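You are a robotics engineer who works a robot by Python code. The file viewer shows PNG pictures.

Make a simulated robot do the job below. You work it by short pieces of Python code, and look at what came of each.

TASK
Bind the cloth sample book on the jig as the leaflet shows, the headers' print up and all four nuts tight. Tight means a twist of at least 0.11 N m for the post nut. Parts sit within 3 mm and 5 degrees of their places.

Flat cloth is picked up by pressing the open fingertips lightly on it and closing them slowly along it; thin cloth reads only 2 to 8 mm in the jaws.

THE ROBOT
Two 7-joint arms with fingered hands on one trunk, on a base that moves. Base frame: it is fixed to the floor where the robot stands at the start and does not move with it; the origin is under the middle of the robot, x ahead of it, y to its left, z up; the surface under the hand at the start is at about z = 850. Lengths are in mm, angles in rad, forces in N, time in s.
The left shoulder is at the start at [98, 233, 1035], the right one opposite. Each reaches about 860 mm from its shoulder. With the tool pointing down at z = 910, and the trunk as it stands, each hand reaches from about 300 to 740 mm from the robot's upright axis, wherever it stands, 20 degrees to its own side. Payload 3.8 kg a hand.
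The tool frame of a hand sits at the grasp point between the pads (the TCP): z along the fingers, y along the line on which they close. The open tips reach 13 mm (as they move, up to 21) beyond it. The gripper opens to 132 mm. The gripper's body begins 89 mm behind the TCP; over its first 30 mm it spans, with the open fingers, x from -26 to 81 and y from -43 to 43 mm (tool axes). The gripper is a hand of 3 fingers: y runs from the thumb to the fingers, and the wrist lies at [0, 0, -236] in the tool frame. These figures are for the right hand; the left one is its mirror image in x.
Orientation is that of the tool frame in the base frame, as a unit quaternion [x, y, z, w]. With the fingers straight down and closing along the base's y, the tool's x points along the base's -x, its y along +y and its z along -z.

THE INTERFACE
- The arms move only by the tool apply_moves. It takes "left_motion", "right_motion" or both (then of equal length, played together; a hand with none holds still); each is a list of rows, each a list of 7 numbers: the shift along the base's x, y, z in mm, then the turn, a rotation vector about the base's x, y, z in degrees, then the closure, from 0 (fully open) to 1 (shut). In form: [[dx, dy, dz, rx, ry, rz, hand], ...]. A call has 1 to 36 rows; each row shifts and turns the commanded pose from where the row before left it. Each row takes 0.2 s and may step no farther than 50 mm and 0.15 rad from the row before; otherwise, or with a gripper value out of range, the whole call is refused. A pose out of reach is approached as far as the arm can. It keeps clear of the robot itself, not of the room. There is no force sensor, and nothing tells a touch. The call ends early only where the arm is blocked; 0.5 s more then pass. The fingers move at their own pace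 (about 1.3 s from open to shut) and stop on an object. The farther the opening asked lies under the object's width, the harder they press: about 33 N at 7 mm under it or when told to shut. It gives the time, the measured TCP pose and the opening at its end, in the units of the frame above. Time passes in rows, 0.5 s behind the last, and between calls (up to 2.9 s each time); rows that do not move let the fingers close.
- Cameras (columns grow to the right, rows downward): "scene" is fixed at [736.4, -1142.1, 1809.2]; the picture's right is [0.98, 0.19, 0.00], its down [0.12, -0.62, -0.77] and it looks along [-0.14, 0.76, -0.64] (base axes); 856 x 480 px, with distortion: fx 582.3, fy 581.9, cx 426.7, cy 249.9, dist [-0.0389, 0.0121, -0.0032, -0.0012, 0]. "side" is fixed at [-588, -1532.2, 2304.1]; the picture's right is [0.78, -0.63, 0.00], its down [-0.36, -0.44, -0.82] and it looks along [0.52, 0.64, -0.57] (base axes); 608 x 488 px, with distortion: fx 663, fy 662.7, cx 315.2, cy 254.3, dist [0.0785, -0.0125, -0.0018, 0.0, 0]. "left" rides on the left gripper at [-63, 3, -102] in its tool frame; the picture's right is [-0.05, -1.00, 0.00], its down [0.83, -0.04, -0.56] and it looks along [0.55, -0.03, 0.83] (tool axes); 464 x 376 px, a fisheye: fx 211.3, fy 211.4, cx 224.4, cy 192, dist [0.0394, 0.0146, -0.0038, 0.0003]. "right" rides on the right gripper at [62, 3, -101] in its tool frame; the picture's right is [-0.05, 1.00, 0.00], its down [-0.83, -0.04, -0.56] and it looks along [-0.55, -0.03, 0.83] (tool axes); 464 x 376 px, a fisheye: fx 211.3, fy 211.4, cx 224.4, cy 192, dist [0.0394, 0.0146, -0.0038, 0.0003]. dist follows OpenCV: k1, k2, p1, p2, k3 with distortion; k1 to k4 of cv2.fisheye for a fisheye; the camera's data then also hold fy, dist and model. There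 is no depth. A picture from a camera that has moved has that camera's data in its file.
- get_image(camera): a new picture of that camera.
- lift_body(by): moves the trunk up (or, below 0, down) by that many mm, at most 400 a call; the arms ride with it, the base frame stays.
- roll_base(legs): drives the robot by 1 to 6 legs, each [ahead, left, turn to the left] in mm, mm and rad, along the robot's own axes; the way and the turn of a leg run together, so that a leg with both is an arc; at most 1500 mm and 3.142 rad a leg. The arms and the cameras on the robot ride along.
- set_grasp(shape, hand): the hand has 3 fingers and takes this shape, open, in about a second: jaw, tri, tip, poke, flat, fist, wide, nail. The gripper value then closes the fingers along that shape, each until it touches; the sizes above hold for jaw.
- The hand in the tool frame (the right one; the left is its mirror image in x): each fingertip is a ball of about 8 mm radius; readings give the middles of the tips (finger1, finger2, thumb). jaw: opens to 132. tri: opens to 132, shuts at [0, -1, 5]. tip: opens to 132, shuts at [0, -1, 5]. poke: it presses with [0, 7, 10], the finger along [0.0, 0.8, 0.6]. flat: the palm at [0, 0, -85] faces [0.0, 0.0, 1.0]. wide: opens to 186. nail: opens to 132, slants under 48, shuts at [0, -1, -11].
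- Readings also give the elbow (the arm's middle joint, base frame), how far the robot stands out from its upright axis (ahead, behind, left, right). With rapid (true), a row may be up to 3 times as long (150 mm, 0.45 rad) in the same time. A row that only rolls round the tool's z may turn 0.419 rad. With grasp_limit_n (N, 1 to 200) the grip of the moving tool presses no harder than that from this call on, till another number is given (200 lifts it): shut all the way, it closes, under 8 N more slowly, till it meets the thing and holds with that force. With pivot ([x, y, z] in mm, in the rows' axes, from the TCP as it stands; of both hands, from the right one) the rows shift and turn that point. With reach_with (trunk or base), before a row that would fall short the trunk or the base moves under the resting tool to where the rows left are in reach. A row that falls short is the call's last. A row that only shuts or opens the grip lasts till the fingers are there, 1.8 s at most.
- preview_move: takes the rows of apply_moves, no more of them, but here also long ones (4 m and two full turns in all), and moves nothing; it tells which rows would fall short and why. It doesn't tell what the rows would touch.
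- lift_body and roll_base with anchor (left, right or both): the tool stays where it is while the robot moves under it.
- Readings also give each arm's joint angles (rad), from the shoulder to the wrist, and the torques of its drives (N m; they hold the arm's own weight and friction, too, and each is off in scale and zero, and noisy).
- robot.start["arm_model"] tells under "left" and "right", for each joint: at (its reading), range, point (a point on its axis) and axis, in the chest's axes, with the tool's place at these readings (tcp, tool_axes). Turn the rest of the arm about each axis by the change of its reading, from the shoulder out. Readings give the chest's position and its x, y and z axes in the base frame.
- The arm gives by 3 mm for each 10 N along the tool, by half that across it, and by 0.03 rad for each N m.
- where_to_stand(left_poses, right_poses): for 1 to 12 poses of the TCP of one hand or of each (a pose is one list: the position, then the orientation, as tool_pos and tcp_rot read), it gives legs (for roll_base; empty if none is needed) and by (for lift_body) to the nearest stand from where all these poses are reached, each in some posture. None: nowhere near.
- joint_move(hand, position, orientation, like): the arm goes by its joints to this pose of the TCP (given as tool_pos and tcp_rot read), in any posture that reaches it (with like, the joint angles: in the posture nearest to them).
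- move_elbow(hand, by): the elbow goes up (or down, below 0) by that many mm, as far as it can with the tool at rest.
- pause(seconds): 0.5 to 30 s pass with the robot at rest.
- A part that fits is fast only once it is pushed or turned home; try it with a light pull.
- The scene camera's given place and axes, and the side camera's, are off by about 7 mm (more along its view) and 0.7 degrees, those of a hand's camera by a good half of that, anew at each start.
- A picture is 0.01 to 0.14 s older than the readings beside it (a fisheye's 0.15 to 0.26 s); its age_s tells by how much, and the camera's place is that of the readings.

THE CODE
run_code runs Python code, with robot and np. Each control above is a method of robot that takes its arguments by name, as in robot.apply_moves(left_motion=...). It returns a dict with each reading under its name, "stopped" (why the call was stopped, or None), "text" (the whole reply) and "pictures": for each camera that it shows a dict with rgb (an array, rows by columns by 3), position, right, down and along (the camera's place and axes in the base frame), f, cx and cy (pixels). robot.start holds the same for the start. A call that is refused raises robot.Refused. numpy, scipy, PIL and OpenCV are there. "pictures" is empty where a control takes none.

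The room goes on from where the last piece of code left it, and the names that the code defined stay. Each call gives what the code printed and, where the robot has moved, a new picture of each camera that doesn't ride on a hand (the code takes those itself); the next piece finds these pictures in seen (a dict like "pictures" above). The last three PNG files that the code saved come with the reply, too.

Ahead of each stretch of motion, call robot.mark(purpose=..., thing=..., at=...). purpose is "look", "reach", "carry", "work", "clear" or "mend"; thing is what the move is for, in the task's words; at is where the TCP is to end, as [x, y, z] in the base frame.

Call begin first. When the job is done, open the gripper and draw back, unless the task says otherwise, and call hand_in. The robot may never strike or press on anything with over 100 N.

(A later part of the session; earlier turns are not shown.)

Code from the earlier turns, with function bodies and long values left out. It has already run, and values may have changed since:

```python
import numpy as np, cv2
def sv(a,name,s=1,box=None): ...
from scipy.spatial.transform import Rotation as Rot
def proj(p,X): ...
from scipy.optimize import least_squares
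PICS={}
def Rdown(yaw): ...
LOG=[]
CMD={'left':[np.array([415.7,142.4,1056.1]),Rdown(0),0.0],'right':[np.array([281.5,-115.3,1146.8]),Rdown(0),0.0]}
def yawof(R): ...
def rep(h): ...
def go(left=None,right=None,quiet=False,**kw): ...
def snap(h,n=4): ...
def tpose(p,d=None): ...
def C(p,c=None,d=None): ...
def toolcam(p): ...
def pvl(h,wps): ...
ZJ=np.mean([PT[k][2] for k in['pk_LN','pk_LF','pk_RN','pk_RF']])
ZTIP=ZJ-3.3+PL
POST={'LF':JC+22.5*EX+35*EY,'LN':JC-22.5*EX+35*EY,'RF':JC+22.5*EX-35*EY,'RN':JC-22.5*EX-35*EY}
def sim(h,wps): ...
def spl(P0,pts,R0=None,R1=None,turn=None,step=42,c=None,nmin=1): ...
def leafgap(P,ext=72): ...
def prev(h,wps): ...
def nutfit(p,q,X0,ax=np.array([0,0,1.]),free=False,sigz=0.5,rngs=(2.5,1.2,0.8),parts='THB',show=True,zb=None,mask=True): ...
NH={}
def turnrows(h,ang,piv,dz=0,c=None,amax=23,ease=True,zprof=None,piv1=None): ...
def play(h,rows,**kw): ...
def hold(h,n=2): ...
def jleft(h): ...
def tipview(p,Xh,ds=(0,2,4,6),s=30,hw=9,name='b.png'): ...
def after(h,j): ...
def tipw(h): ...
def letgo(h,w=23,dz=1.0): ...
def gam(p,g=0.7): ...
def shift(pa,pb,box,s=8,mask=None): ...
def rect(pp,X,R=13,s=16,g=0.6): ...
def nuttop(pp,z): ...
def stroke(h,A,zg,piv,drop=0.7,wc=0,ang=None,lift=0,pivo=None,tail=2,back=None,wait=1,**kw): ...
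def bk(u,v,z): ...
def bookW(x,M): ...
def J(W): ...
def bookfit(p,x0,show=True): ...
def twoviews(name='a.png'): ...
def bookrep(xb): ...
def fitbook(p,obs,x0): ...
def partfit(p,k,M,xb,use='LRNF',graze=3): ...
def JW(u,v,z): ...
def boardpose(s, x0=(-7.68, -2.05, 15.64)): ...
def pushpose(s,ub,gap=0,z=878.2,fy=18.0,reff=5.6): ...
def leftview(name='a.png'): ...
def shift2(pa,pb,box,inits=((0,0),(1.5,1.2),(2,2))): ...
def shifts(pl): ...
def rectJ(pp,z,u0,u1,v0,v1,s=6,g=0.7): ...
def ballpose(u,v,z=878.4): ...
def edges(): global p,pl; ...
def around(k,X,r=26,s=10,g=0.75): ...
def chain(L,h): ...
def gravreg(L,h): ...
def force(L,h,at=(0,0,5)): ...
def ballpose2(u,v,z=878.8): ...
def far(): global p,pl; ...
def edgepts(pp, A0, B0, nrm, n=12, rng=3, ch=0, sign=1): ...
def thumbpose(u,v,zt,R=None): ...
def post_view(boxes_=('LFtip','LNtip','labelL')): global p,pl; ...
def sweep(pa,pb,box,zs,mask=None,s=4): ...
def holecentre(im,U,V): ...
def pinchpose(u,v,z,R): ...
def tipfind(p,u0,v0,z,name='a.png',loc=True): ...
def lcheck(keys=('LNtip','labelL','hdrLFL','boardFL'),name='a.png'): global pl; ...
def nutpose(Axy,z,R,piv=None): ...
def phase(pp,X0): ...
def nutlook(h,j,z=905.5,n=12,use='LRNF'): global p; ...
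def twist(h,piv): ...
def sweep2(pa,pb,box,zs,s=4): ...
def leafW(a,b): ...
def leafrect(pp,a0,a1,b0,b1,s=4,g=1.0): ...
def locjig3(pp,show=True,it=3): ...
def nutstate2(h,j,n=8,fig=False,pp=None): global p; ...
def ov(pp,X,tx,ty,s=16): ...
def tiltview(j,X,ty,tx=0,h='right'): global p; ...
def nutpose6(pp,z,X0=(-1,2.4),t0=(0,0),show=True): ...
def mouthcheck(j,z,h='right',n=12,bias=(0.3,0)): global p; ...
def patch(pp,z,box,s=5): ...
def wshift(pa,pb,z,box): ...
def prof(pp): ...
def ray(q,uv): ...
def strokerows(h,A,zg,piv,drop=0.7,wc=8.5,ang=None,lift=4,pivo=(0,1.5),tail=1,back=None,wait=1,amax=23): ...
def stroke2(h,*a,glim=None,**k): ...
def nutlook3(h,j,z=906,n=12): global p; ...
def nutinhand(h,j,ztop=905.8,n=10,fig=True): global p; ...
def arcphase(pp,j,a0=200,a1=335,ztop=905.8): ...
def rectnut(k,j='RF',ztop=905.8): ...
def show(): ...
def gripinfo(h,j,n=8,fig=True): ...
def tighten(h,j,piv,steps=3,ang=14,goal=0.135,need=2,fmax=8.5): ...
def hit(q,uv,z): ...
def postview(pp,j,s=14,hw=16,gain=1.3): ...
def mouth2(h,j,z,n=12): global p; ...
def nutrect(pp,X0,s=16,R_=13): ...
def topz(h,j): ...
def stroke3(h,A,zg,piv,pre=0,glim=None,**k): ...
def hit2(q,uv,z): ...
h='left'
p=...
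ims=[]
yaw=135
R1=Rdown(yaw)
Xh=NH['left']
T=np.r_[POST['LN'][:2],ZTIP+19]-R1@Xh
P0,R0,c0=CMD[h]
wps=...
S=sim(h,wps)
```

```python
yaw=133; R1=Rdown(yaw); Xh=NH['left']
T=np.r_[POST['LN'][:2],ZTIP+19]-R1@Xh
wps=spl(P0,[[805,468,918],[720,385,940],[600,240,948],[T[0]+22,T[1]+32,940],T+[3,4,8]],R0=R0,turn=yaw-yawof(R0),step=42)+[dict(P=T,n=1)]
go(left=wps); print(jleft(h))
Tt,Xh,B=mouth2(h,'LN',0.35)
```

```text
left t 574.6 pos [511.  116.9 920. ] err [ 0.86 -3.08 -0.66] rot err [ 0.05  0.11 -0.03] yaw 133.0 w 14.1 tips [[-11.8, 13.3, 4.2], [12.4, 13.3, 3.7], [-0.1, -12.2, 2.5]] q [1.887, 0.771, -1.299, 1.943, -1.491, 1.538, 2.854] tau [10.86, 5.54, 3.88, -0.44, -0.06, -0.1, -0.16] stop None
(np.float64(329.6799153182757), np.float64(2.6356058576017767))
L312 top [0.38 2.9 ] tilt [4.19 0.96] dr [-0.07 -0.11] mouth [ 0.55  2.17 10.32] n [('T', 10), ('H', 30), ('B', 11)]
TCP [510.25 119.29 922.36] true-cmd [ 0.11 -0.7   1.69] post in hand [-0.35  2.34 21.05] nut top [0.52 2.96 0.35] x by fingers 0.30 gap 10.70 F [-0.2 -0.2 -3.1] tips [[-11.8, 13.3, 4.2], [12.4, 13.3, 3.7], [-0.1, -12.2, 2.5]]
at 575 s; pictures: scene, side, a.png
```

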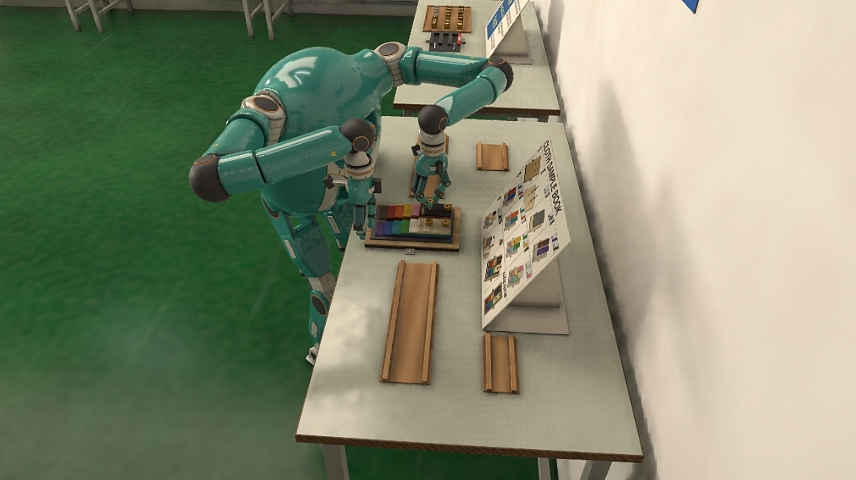

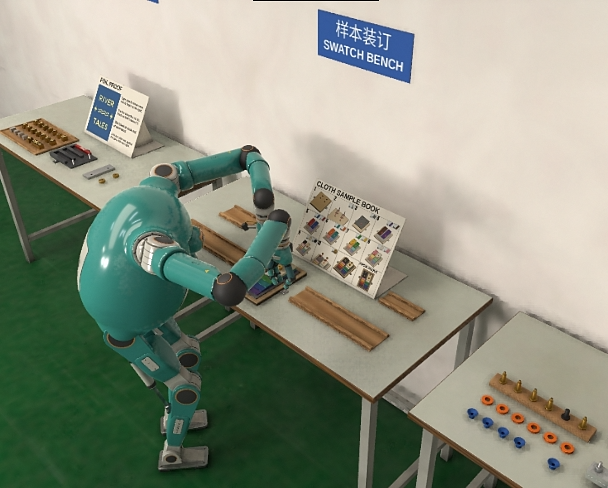

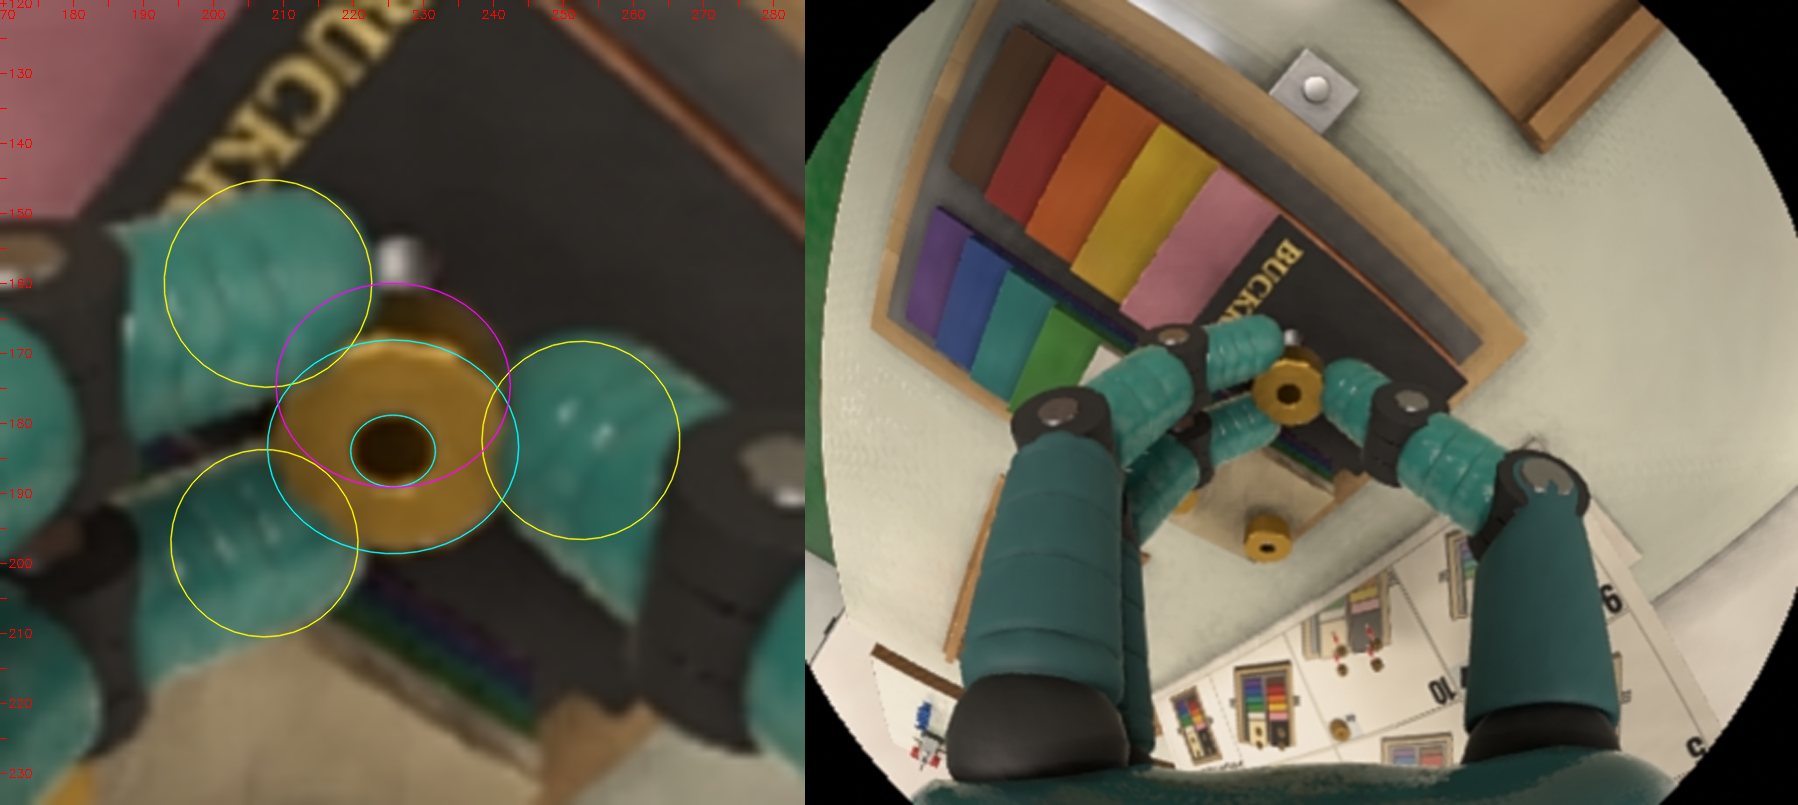

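```python
a=postview(p,'LN'); b=postview(PICS['L291'],'LF')
sv(np.hstack([a,b]),'a.png')
```

```text
at 575 s; pictures: a.png
```

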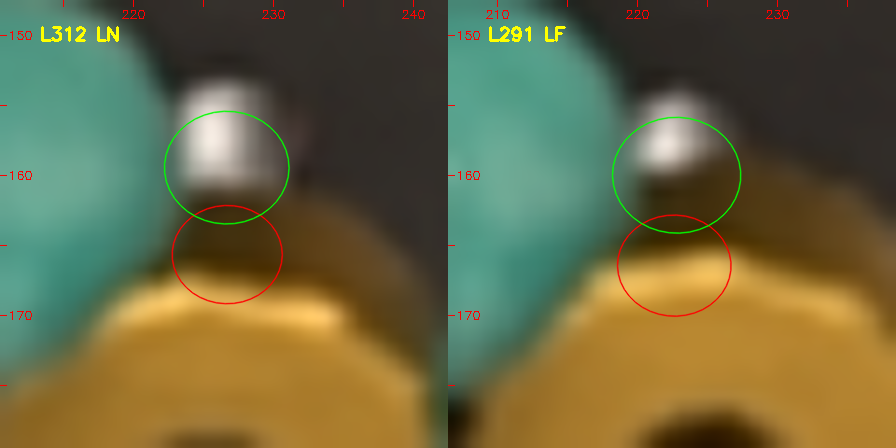

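```python
d=CMD[h][1]@np.array([-0.8,-0.26,0])
rows=[[float(d[0]),float(d[1]),-5,0,0,0,CMD[h][2]],[0,0,-3,0,0,0,CMD[h][2]]]
play(h,rows); rep(h)
Tt,Xh,B=mouth2(h,'LN',0.35)
a=postview(p,'LN'); b=postview(PICS['L292'],'LF')
sv(np.hstack([a,b]),'b.png')
```

```text
left t 575.3 pos [510.2 121.6 912.4] err [ 0.42  0.85 -0.26] rot err [ 0.05  0.11 -0.03] yaw 133.0 w 14.1 tips [[-11.8, 13.3, 4.2], [12.4, 13.3, 3.7], [-0.1, -12.2, 2.5]] q [1.871, 0.775, -1.307, 1.953, -1.508, 1.527, 2.857] tau [11.07, 5.59, 3.84, -0.32, -0.02, -0.05, 0.04] stop None
L313 top [0.38 2.92] tilt [0.28 0.05] dr [ 0.23 -0.09] mouth [ 0.39  2.87 10.35] n [('T', 10), ('H', 30), ('B', 12)]
TCP [511.89 119.87 914.1 ] true-cmd [ 2.11 -0.87  1.43] post in hand [-0.98  3.84 12.83] nut top [0.52 2.94 0.35] x by fingers 0.30 gap 2.48 F [-0.2  0.  -2.7] tips [[-11.8, 13.3, 4.2], [12.4, 13.3, 3.7], [-0.1, -12.2, 2.5]]
at 575 s; pictures: scene, side, a.png, b.png
```

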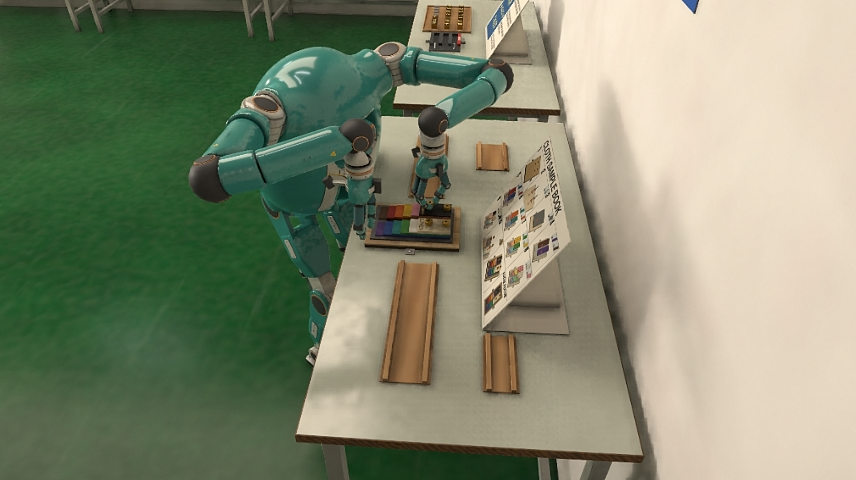

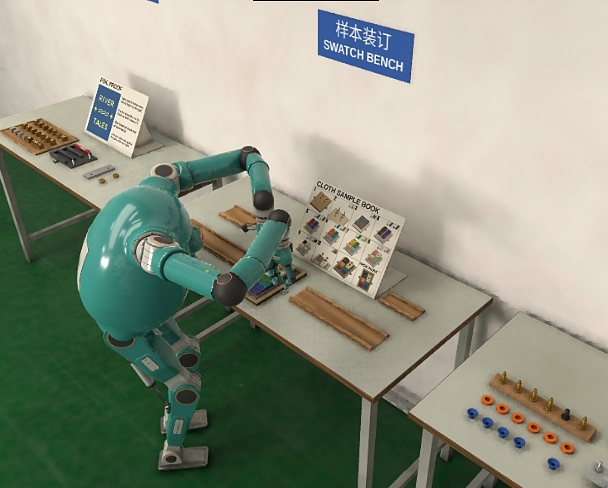

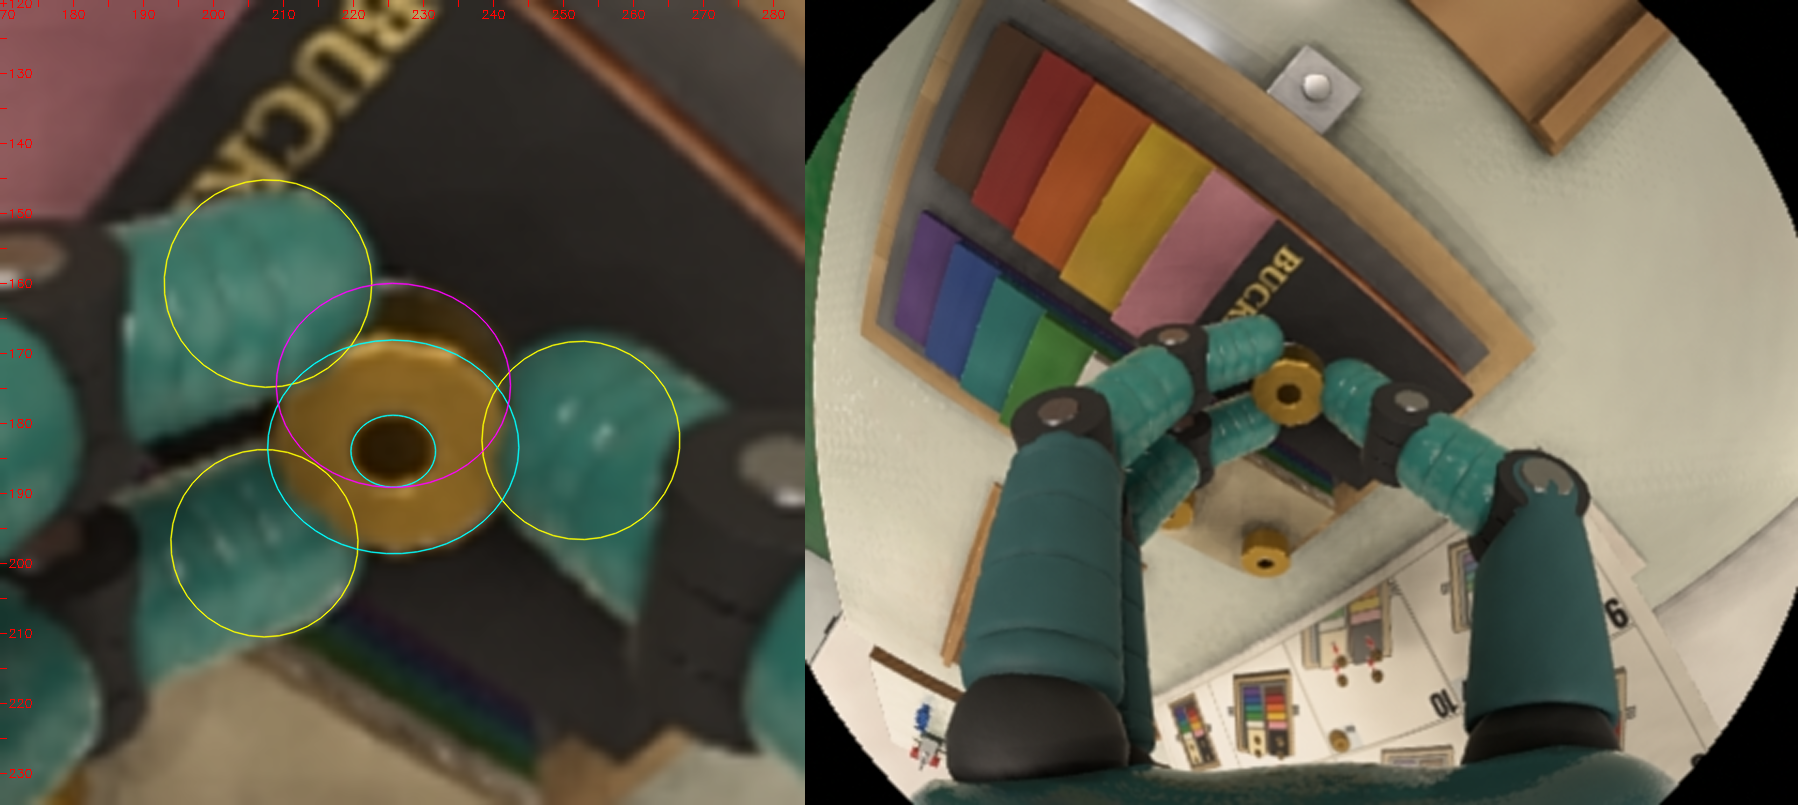

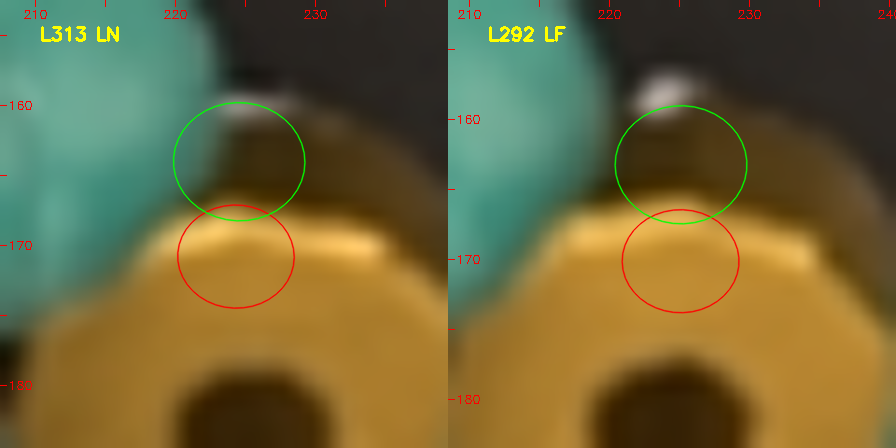

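```python
A_,B_=PICS['L312'],PICS['L313']
for q in (A_,B_):
    print(q['pri'][0],q['tp']); locjig3(q)
def rectpl(q,x0,y0,n,st,z):
    xs,ys=np.meshgrid(x0+st*(np.arange(n)-n/2),y0+st*(np.arange(n)-n/2)); W=np.c_[xs.ravel(),ys.ravel(),np.full(xs.size,z)]
    uv=proj(C(q),W).astype(np.float32); im=q.get('f32',q['rgb']).astype(np.float32)
    return cv2.remap(im,uv[:,0].reshape(n,n),uv[:,1].reshape(n,n),cv2.INTER_CUBIC)
a=rectpl(A_,492,135,600,0.1,892); b=rectpl(B_,492,135,600,0.1,892)
sv(np.clip(np.hstack([a,b,(a+b)/2])*1.4,0,255).astype(np.uint8),'a.png')
```

```text
[510.08 117.77 920.76] [511.  116.9 920. ]
  locjig3 L312 d [0.17 1.52 1.6 ] [ 0.01  0.   -0.19] n LRFN [np.int64(44), np.int64(15), np.int64(42), np.int64(22)] res px 0.13 TCP [510.25 119.29 922.36]
[509.64 121.21 912.83] [510.2 121.6 912.4]
  locjig3 L313 d [ 2.25 -1.34  1.27] [ 0.03  0.69 -0.14] n LRFN [np.int64(43), np.int64(22), np.int64(40), np.int64(20)] res px 0.16 TCP [511.89 119.87 914.1 ]
at 575 s; pictures: a.png
```

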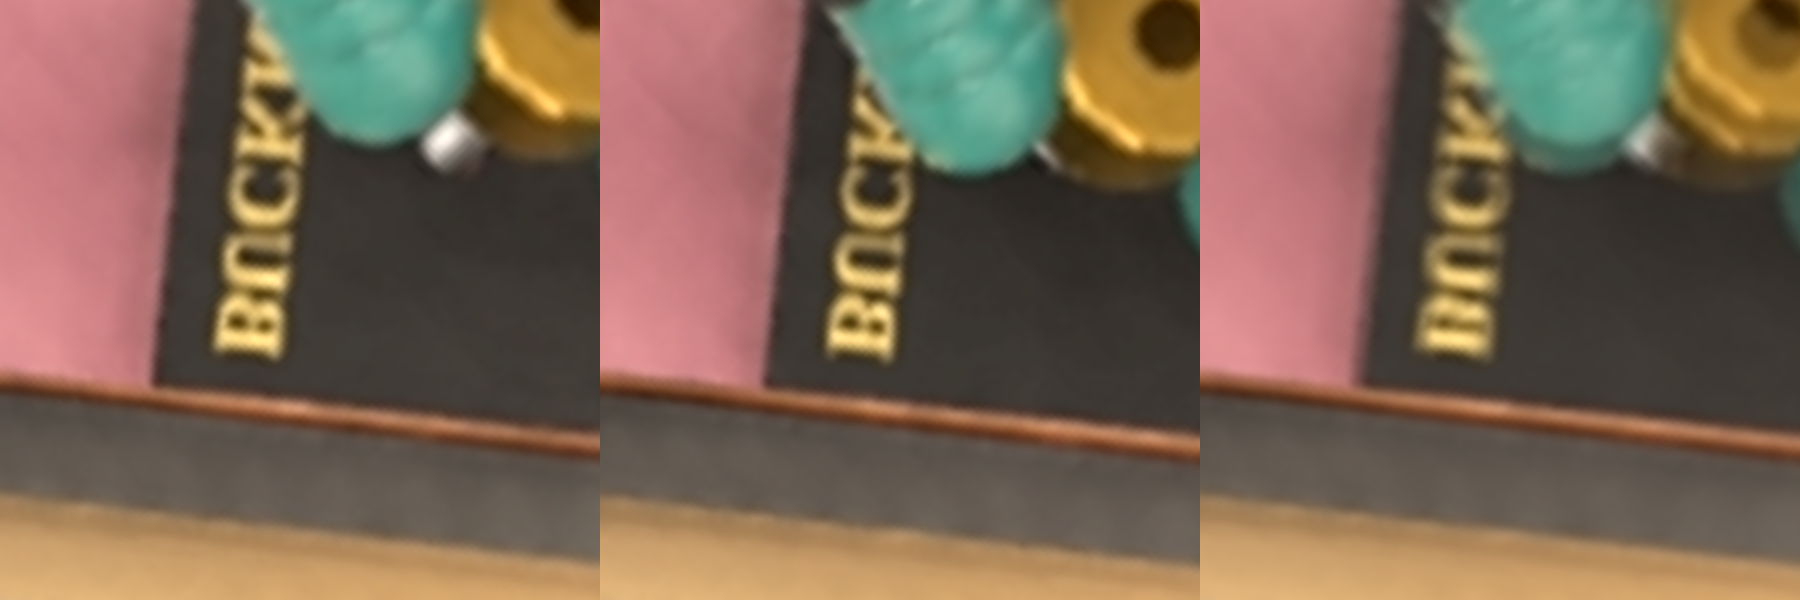

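```python
def regtext(A_,B_,z=892,x0=484,y0=146,n=280,dz=None):
    PA,RA=tpose(A_); PB0,RB0=B_['pri']
    rot=Rot.from_matrix(RA@RB0.T).as_rotvec()
    a=rectpl(A_,x0,y0,n,0.1,z).mean(2)
    def f(x):
        B_['d']=np.r_[x[:3],rot]; b=rectpl(B_,x0,y0,n,0.1,z).mean(2); return (b*x[3]+x[4]-a)[::3,::3].ravel()
    best=None
    for z_ in ([dz] if dz is not None else [-8.6,-8,-7.4]):
        zz=PA[2]+z_-PB0[2]
        so=least_squares(lambda y:f(np.r_[y[:2],zz,y[2:]]),np.r_[PA[:2]-PB0[:2],1,0],diff_step=None,x_scale=[1,1,.1,10],jac=lambda y:np.array([(f(np.r_[(y+e)[:2],zz,(y+e)[2:]])-f(np.r_[(y-e)[:2],zz,(y-e)[2:]]))/(2*np.abs(e).sum()) for e in np.diag([0.1,0.1,0.01,1])]).T)
        f(np.r_[so.x[:2],zz,so.x[2:]]); P,R=tpose(B_)
        print(z_,'TCP',P,'cost %.0f'%so.cost,'post in hand',R.T@(np.r_[POST['LN'][:2],ZTIP]-P))
regtext(A_,B_)
regtext(A_,B_,dz=-8.1)
a=postview(A_,'LN'); b=postview(B_,'LN'); c=postview(PICS['L291'],'LF'); d_=postview(PICS['L292'],'LF')
sv(np.hstack([a,b,c,d_]),'b.png')
for k in ('L291','L292','L293'):
    P,R=tpose(PICS[k]); print(k,P,R.T@(np.r_[POST['LF'][:2],ZTIP]-P))
```

```text
-8.6 TCP [510.52 119.58 913.76] cost 56992 post in hand [-0.35  2.75 12.45]
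-8 TCP [510.42 119.68 914.36] cost 57559 post in hand [-0.21  2.74 13.05]
-7.4 TCP [510.32 119.78 914.96] cost 61954 post in hand [-0.07  2.74 13.65]
-8.1 TCP [510.44 119.66 914.26] cost 57106 post in hand [-0.23  2.75 12.95]
L291 [557.23 126.03 918.46] [-1.64  4.94 17.15]
L292 [556.07 125.02 914.09] [-1.49  3.41 12.77]
L293 [555.81 124.44 908.84] [-1.7   2.79  7.53]
at 575 s; pictures: b.png
```

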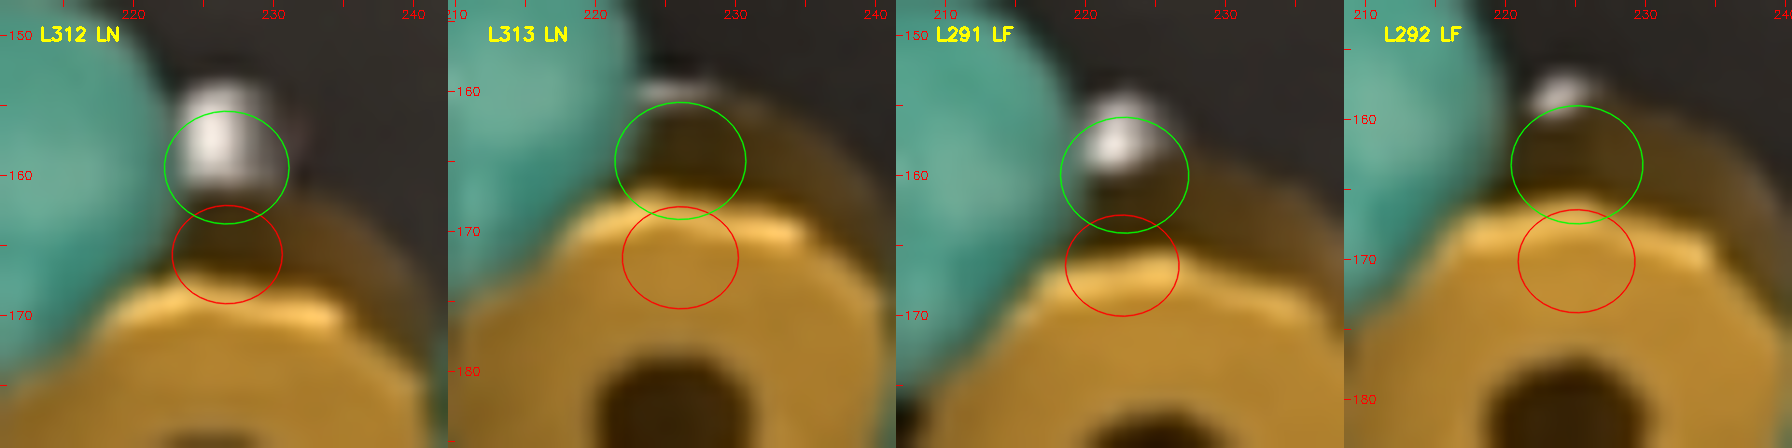

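```python
d=CMD[h][1]@np.array([-0.4,0,0])
rows=[[float(d[0]),float(d[1]),-1.5,0,0,0,CMD[h][2]],[0,0,-1.5,0,0,0,CMD[h][2]],[0,0,-1.5,0,0,0,CMD[h][2]]]
play(h,rows); rep(h)
Tt,Xh,B=mouth2(h,'LN',0.35); print(p['d'][:3],np.degrees(p['d'][3:]))
```

```text
left t 576.2 pos [509.4 119.6 908.8] err [-0.11 -1.44  0.64] rot err [-0.01  0.26 -0.03] yaw 133.0 w 14.1 tips [[-12.0, 12.8, 4.3], [12.4, 13.3, 3.7], [-0.1, -12.2, 2.5]] q [1.864, 0.771, -1.312, 1.953, -1.517, 1.522, 2.857] tau [10.09, 5.04, 3.33, -0.42, 0.0, -0.04, 0.02] stop None
L314 top [0.42 2.83] tilt [3.36 1.17] dr [-0.11 -0.1 ] mouth [ 0.62  2.24 10.33] n [('T', 10), ('H', 30), ('B', 11)]
TCP [509.52 120.24 909.51] true-cmd [ 0.01 -0.8   1.35] post in hand [0.79 2.44 8.21] nut top [0.53 2.86 0.35] x by fingers 0.41 gap -2.14 F [-0.3  0.1 -4.9] tips [[-12.0, 12.8, 4.3], [12.4, 13.3, 3.7], [-0.1, -12.2, 2.5]]
[0.58 0.85 0.42] [ 0.01  0.03 -0.18]
at 576 s; pictures: scene, side, a.png
```

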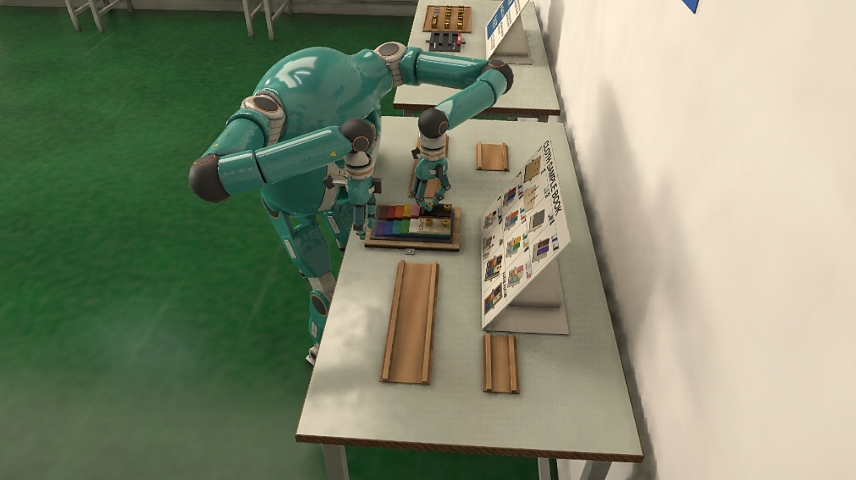

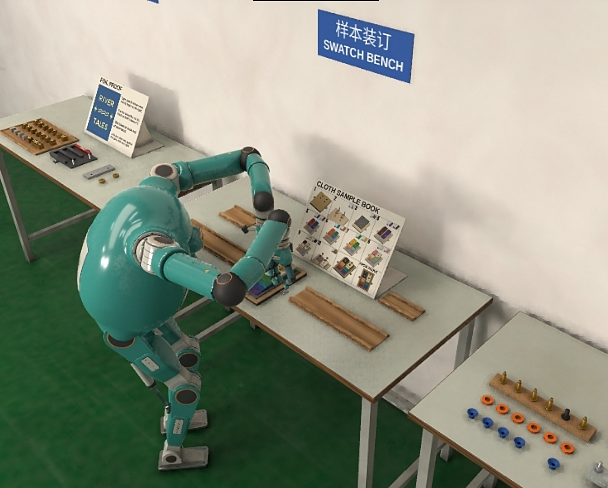

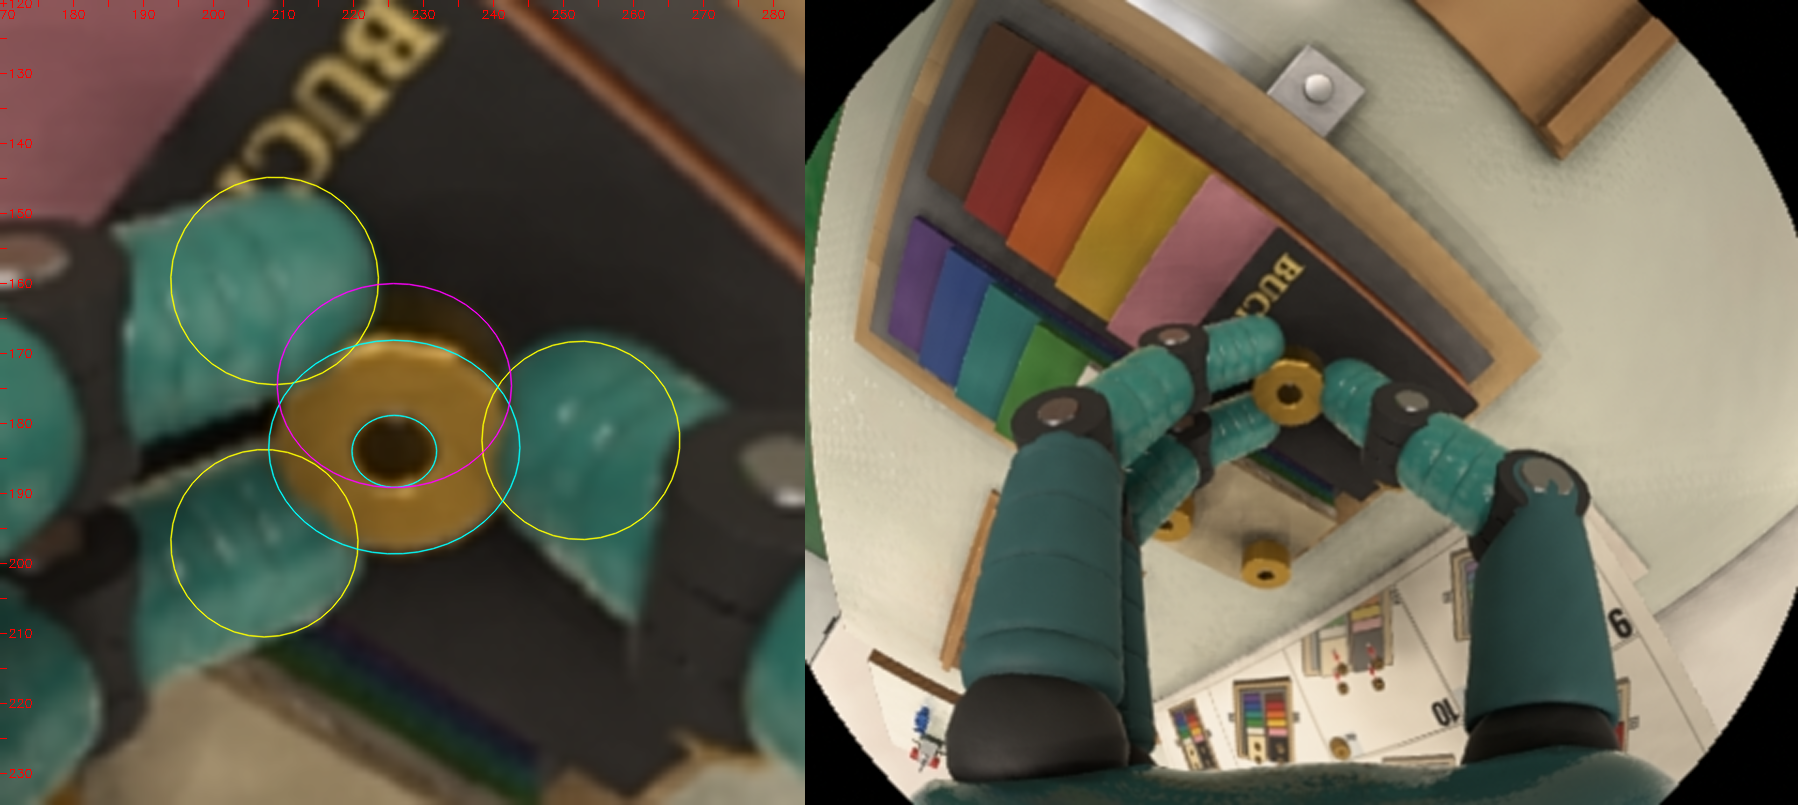

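```python
import linecache
ks=sorted([k for k in linecache.cache if k.startswith('code')],key=lambda s:int(s[4:]))
print(ks[-5:])
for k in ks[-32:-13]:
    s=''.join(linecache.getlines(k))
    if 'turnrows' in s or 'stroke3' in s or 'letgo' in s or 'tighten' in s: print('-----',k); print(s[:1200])
for k in ['L%d'%i for i in range(293,306)]:
    print(k,tpose(PICS[k])[0])
```

```text
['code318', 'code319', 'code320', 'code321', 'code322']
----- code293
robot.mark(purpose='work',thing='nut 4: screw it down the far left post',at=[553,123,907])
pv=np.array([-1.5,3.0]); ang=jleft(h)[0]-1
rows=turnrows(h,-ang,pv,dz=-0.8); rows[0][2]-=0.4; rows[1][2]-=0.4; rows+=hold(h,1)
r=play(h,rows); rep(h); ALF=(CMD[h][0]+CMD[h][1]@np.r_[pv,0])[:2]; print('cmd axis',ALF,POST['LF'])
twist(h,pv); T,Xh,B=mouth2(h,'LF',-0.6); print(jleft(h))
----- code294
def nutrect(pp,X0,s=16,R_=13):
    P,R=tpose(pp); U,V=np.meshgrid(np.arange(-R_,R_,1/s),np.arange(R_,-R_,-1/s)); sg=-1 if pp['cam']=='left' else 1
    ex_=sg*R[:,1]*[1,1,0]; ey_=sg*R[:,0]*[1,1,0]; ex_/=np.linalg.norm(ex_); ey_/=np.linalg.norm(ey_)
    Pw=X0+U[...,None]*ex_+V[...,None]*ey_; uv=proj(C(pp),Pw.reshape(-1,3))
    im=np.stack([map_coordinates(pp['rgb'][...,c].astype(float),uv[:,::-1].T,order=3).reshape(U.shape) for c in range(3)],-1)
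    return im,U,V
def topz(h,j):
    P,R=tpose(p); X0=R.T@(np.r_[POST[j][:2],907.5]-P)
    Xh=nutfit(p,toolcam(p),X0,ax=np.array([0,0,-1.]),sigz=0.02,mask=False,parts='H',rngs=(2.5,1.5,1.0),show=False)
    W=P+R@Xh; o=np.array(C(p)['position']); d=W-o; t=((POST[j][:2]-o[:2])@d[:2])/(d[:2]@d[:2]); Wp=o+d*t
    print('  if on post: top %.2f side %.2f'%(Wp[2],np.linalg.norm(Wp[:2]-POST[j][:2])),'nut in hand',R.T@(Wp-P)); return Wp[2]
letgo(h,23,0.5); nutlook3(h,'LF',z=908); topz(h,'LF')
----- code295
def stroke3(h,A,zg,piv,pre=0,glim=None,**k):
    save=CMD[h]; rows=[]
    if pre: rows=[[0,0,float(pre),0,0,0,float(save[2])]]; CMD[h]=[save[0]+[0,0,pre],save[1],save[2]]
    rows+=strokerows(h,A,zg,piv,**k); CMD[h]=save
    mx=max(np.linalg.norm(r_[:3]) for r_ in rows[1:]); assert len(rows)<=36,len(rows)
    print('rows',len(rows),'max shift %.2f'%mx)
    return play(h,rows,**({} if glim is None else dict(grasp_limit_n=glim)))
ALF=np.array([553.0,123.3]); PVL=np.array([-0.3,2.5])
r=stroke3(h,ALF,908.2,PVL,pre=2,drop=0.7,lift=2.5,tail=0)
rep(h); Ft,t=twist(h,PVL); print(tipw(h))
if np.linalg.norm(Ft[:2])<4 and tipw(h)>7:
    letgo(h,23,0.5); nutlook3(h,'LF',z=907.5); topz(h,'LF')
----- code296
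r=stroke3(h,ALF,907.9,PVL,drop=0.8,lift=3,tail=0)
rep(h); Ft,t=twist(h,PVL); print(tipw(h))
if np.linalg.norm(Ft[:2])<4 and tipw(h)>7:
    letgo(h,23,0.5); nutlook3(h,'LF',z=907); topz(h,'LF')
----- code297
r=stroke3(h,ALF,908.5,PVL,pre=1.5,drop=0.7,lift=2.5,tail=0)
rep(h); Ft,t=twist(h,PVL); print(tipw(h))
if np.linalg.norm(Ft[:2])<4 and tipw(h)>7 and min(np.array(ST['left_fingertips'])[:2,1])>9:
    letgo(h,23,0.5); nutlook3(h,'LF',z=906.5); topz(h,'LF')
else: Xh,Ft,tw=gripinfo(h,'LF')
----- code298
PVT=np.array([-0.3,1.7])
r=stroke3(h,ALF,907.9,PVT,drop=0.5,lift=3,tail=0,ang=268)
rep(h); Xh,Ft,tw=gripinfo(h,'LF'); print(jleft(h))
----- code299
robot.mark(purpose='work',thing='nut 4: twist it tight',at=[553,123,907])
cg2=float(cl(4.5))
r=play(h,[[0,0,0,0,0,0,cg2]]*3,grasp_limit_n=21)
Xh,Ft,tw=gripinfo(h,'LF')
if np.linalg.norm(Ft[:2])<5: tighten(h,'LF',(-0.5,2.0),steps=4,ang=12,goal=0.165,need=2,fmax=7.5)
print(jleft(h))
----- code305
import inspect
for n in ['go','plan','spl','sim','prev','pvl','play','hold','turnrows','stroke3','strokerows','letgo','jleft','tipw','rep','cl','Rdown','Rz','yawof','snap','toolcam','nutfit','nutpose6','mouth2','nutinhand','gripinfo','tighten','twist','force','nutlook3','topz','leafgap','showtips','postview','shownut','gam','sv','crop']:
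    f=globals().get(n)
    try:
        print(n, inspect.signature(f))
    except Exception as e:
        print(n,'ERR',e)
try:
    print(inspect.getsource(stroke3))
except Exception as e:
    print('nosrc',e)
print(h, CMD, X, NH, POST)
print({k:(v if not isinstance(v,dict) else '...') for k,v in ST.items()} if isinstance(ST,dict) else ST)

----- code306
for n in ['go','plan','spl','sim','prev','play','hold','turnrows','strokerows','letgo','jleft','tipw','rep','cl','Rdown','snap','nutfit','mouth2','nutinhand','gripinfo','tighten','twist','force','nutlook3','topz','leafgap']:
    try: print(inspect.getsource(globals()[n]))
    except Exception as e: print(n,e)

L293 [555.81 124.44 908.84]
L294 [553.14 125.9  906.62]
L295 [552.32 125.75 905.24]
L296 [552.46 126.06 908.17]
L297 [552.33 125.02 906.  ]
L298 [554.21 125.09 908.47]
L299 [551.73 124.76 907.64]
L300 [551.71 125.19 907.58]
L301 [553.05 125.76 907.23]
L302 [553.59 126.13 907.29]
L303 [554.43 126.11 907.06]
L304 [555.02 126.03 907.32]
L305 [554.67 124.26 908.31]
at 576 s; pictures: none, as the robot has not moved
```

```python
robot.mark(purpose='work',thing='last post nut: screw it down the near left post',at=[508,118,908])
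pv=np.array([0.4,2.5]); ang=jleft(h)[0]-1
rows=turnrows(h,-ang,pv,dz=-0.8); rows[0][2]-=0.3; rows[1][2]-=0.3; rows+=hold(h,1)
r=play(h,rows); rep(h); ALN=(CMD[h][0]+CMD[h][1]@np.r_[pv,0])[:2]; print('cmd axis',ALN,POST['LN'])
twist(h,pv); T,Xh,B=mouth2(h,'LN',0.35); print(jleft(h),p['d'][:3],np.degrees(p['d'][3:]))
```

```text
left t 579.8 pos [507.9 121.6 908. ] err [-0.35  0.04  1.24] rot err [ 0.02  0.11 -0.02] yaw 164.1 w 14.0 tips [[-12.0, 12.8, 4.3], [11.8, 12.1, 4.5], [-0.1, -12.2, 2.5]] q [1.81, 0.754, -1.26, 1.955, -1.553, 1.569, -2.875] tau [9.61, 5.1, 3.19, 0.25, 0.12, 0.03, -0.12] stop None
cmd axis [507.95 119.04] [508.22 117.99 864.06]
  F tool [-0.7 -0.4  5.3] twist(cw+) 0.108
L315 top [1.1  2.31] tilt [1.47 1.01] dr [-0.06 -0.09] mouth [ 1.28  2.05 10.35] n [('T', 10), ('H', 24), ('B', 11)]
TCP [506.98 120.78 907.09] true-cmd [-1.27 -0.78  0.33] post in hand [1.71 2.53 5.77] nut top [1.15 2.36 0.35] x by fingers -0.40 gap -4.58 F [-0.6  0.6 -5.3] tips [[-12.0, 12.8, 4.3], [11.8, 12.1, 4.5], [-0.1, -12.2, 2.5]]
(np.float64(1.432394487827053), np.float64(330.8831266880504)) [-0.91 -0.32 -1.18] [0.   0.01 5.92]
at 580 s; pictures: scene, side, a.png
```

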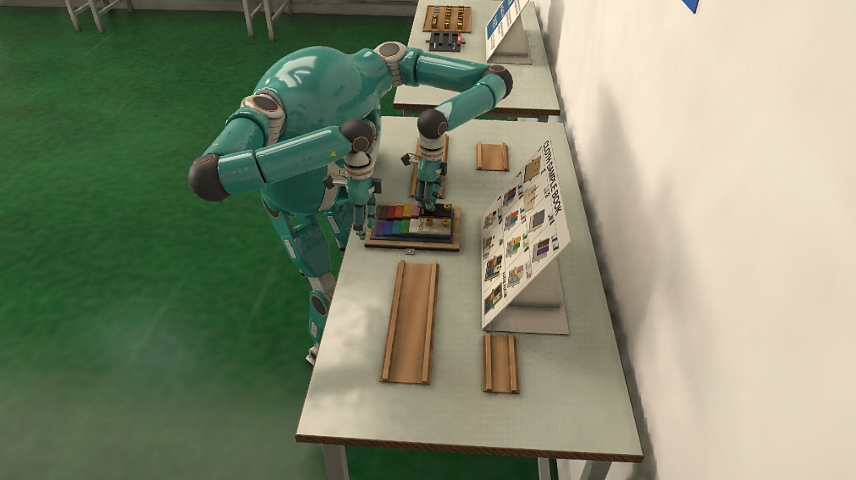

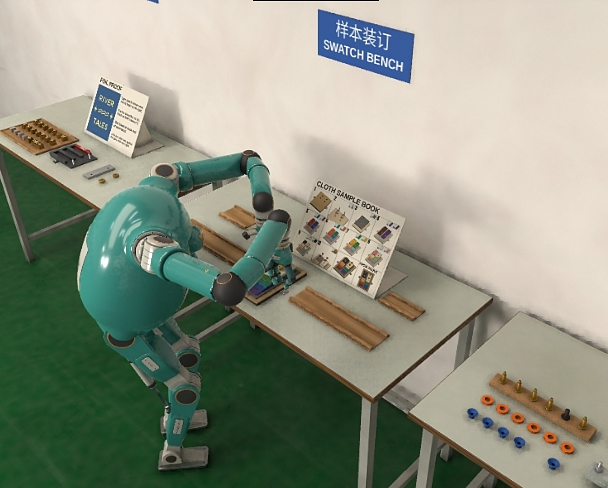

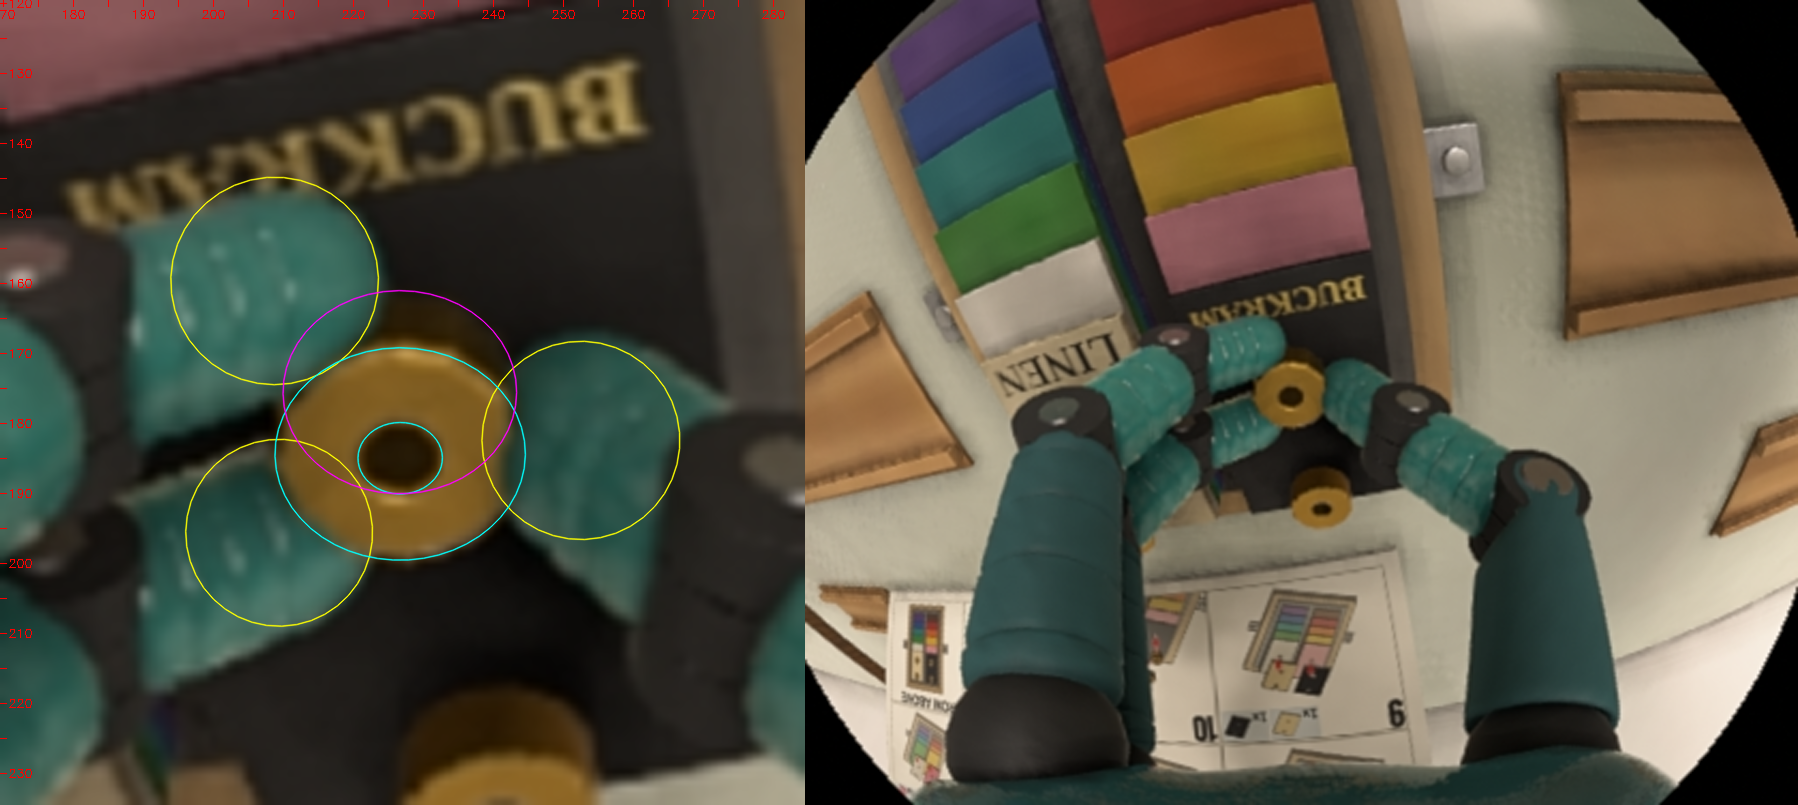

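```python
for L in LOG[-45:]:
    F,r_=force(L,'left'); print(L['clock'],L['left_joint angles'][6],L['left_grip_width'],L['left_joint torques'][4:],r_[6],F)
locjig3(p); print(p['pri'][0],yawof(p['pri'][1]))
```

```text
481.4 -0.801 40.3 [-0.03, -0.03, -0.01] -0.0 [-0.   0.1  0.2]
482.2 -0.801 40.3 [-0.08, -0.05, -0.01] -0.0 [ 0.2  0.2 -0.1]
483.2 -0.801 40.3 [-0.08, -0.05, -0.01] -0.0 [ 0.1  0.2 -0.5]
485.9 -0.801 40.3 [-0.03, -0.01, -0.01] -0.0 [-0.1 -0.1 -0.9]
488.5 -0.801 40.3 [-0.04, 0.02, 0.0] 0.01 [-0.1  0.   0.1]
489.6 -0.801 40.3 [0.03, -0.02, -0.01] -0.0 [-0.1 -0.2 -0.4]
490.5 -0.801 40.3 [-0.04, -0.05, -0.04] -0.03 [0.1 0.  0.2]
491.4 -0.801 40.3 [-0.08, -0.05, -0.05] -0.05 [ 0.1  0.2 -0.6]
492.2 -0.803 40.3 [0.05, 0.0, -0.02] -0.01 [-0.2 -0.3 -0.4]
493.0 -0.801 40.3 [-0.05, -0.01, -0.05] -0.04 [-0.1  0.1  0.6]
493.9 -0.801 40.3 [-0.02, 0.0, 0.04] 0.04 [-0.1 -0.  -0.4]
494.8 -0.801 40.3 [-0.03, -0.02, -0.02] -0.01 [ 0.  -0.  -0.2]
496.5 -0.801 40.3 [0.0, -0.08, 0.03] 0.04 [ 0.2 -0.1  0.1]
497.8 -0.801 40.3 [-0.08, -0.02, -0.02] -0.01 [ 0.   0.2 -0.1]
502.7 -0.801 40.3 [0.0, -0.06, -0.04] -0.03 [-0.1 -0.1 -0.4]
505.3 0.675 36.9 [0.09, 0.01, -0.1] -0.1 [-0.5 -0.2  0.6]
506.6 0.681 27.5 [0.04, 0.05, -0.04] -0.03 [-0.4 -0.1 -1.7]
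508.1 0.679 16.0 [-0.07, -0.04, -0.09] -0.08 [ 0.2 -0.2 -3.1]
509.1 0.681 14.7 [0.06, 0.01, -0.1] -0.09 [-0.3 -0.2 -0.6]
511.7 2.791 14.1 [-0.07, -0.06, -0.08] -0.07 [-0.  -0.1 -2.9]
512.4 2.794 13.7 [0.02, -0.07, -0.02] -0.01 [-0.3 -0.  -3.5]
513.3 2.791 13.6 [0.04, -0.09, 0.0] 0.0 [-0.5 -0.  -3.6]
517.1 -2.871 13.7 [-0.01, -0.15, 0.0] 0.01 [-0.5 -0.3 -6.6]
518.6 -2.866 23.8 [0.06, 0.04, 0.03] 0.04 [-0.4  0.5 -2.4]
527.8 -2.862 12.7 [0.17, 0.23, 0.0] 0.01 [-0.4  1.4  1.3]
529.9 -2.864 21.6 [0.0, -0.02, -0.03] -0.02 [-0.3  0.1 -2.6]
538.1 -2.869 12.2 [0.02, -0.03, -0.06] -0.05 [-0.4  0.1 -2. ]
539.6 -2.868 21.3 [-0.13, -0.07, -0.02] -0.01 [ 0.2 -0.2 -3.2]
548.8 -2.868 15.5 [0.08, 0.01, -0.07] -0.06 [-0.5  0.5  1.3]
550.6 -2.868 23.3 [-0.01, 0.01, -0.04] -0.03 [-0.2  0.3 -2. ]
558.1 -1.785 12.8 [-0.24, -0.33, -0.1] -0.09 [ 0.2 -1.4 -1.8]
558.8 -1.782 11.4 [-0.24, -0.44, -0.11] -0.1 [ 0.1 -1.8 -2.4]
559.6 -1.997 10.7 [0.12, -0.69, -0.13] -0.12 [-1.8 -2.2 -2.6]
560.4 -2.201 10.0 [-0.09, -0.86, -0.15] -0.14 [-1.3 -3.2 -1.4]
561.2 -2.412 10.4 [0.42, -0.65, -0.21] -0.2 [-3.  -1.6 -1.3]
562.0 -2.618 9.6 [0.38, -0.68, -0.25] -0.24 [-2.9 -1.8 -0.4]
563.1 -2.63 25.7 [-0.05, -0.06, 0.01] 0.02 [-0.2 -0.1 -2.2]
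567.5 1.529 33.8 [-0.1, -0.06, -0.04] -0.03 [ 0.4 -0.5 -2.3]
568.6 1.52 29.0 [-0.02, -0.03, 0.14] 0.15 [ 0.1 -0.9 -2.6]
570.4 1.525 14.7 [-0.04, -0.06, 0.03] 0.04 [ 0.3 -0.7 -1.7]
571.4 1.525 14.6 [0.04, 0.05, -0.05] -0.04 [-0.3 -0.4 -0.5]
574.6 2.854 14.1 [-0.06, -0.1, -0.16] -0.16 [-0.2 -0.2 -3.1]
575.3 2.857 14.1 [-0.02, -0.05, 0.04] 0.04 [-0.2  0.  -2.7]
576.2 2.857 14.1 [0.0, -0.04, 0.02] 0.02 [-0.3  0.1 -4.9]
579.8 -2.875 14.0 [0.12, 0.03, -0.12] -0.11 [-0.6  0.6 -5.3]
  locjig3 L315 d [-0.91 -0.32 -1.18] [0.   0.01 5.92] n LRFN [np.int64(34), np.int64(28), np.int64(14), np.int64(0)] res px 0.14 TCP [506.98 120.78 907.09]
[507.89 121.1  908.27] 164.10846305989637
at 580 s; pictures: none, as the robot has not moved
```

```python
pold=p
p=snap(h,8); print(p['age_s'],pold['age_s']); locjig3(p)
def jigov(pp,d=None):
    im=cv2.resize(pp['rgb'],None,fx=2,fy=2,interpolation=cv2.INTER_CUBIC)
    E=[(u,90.) for u in np.arange(-207,38,4)]+[(u,-90.) for u in np.arange(-207,38,4)]+[(37.,v) for v in np.arange(-90,91,4)]+[(-207.5,v) for v in np.arange(-90,91,4)]
    W=np.array([JW(u,v,ZJ) for u,v in E])
    for dd,col in ((np.zeros(6),(255,0,0)),(pp['d'],(0,255,255))):
        for u,v in proj(C(pp,d=dd),W): cv2.circle(im,(int(round(2*u+0.5)),int(round(2*v+0.5))),1,col,-1)
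        for j in POST:
            u,v=proj(C(pp,d=dd),np.r_[POST[j][:2],905.7])[0]; cv2.circle(im,(int(round(2*u+0.5)),int(round(2*v+0.5))),3,col,1)
    return im
sv(np.hstack([jigov(pold),jigov(p)]),'a.png')
```

```text
0.225 0.225
  locjig3 L316 d [-1.02 -0.34 -1.16] [0.   0.   5.97] n LRFN [np.int64(34), np.int64(28), np.int64(14), np.int64(0)] res px 0.13 TCP [506.87 120.76 907.12]
at 580 s; pictures: a.png
```

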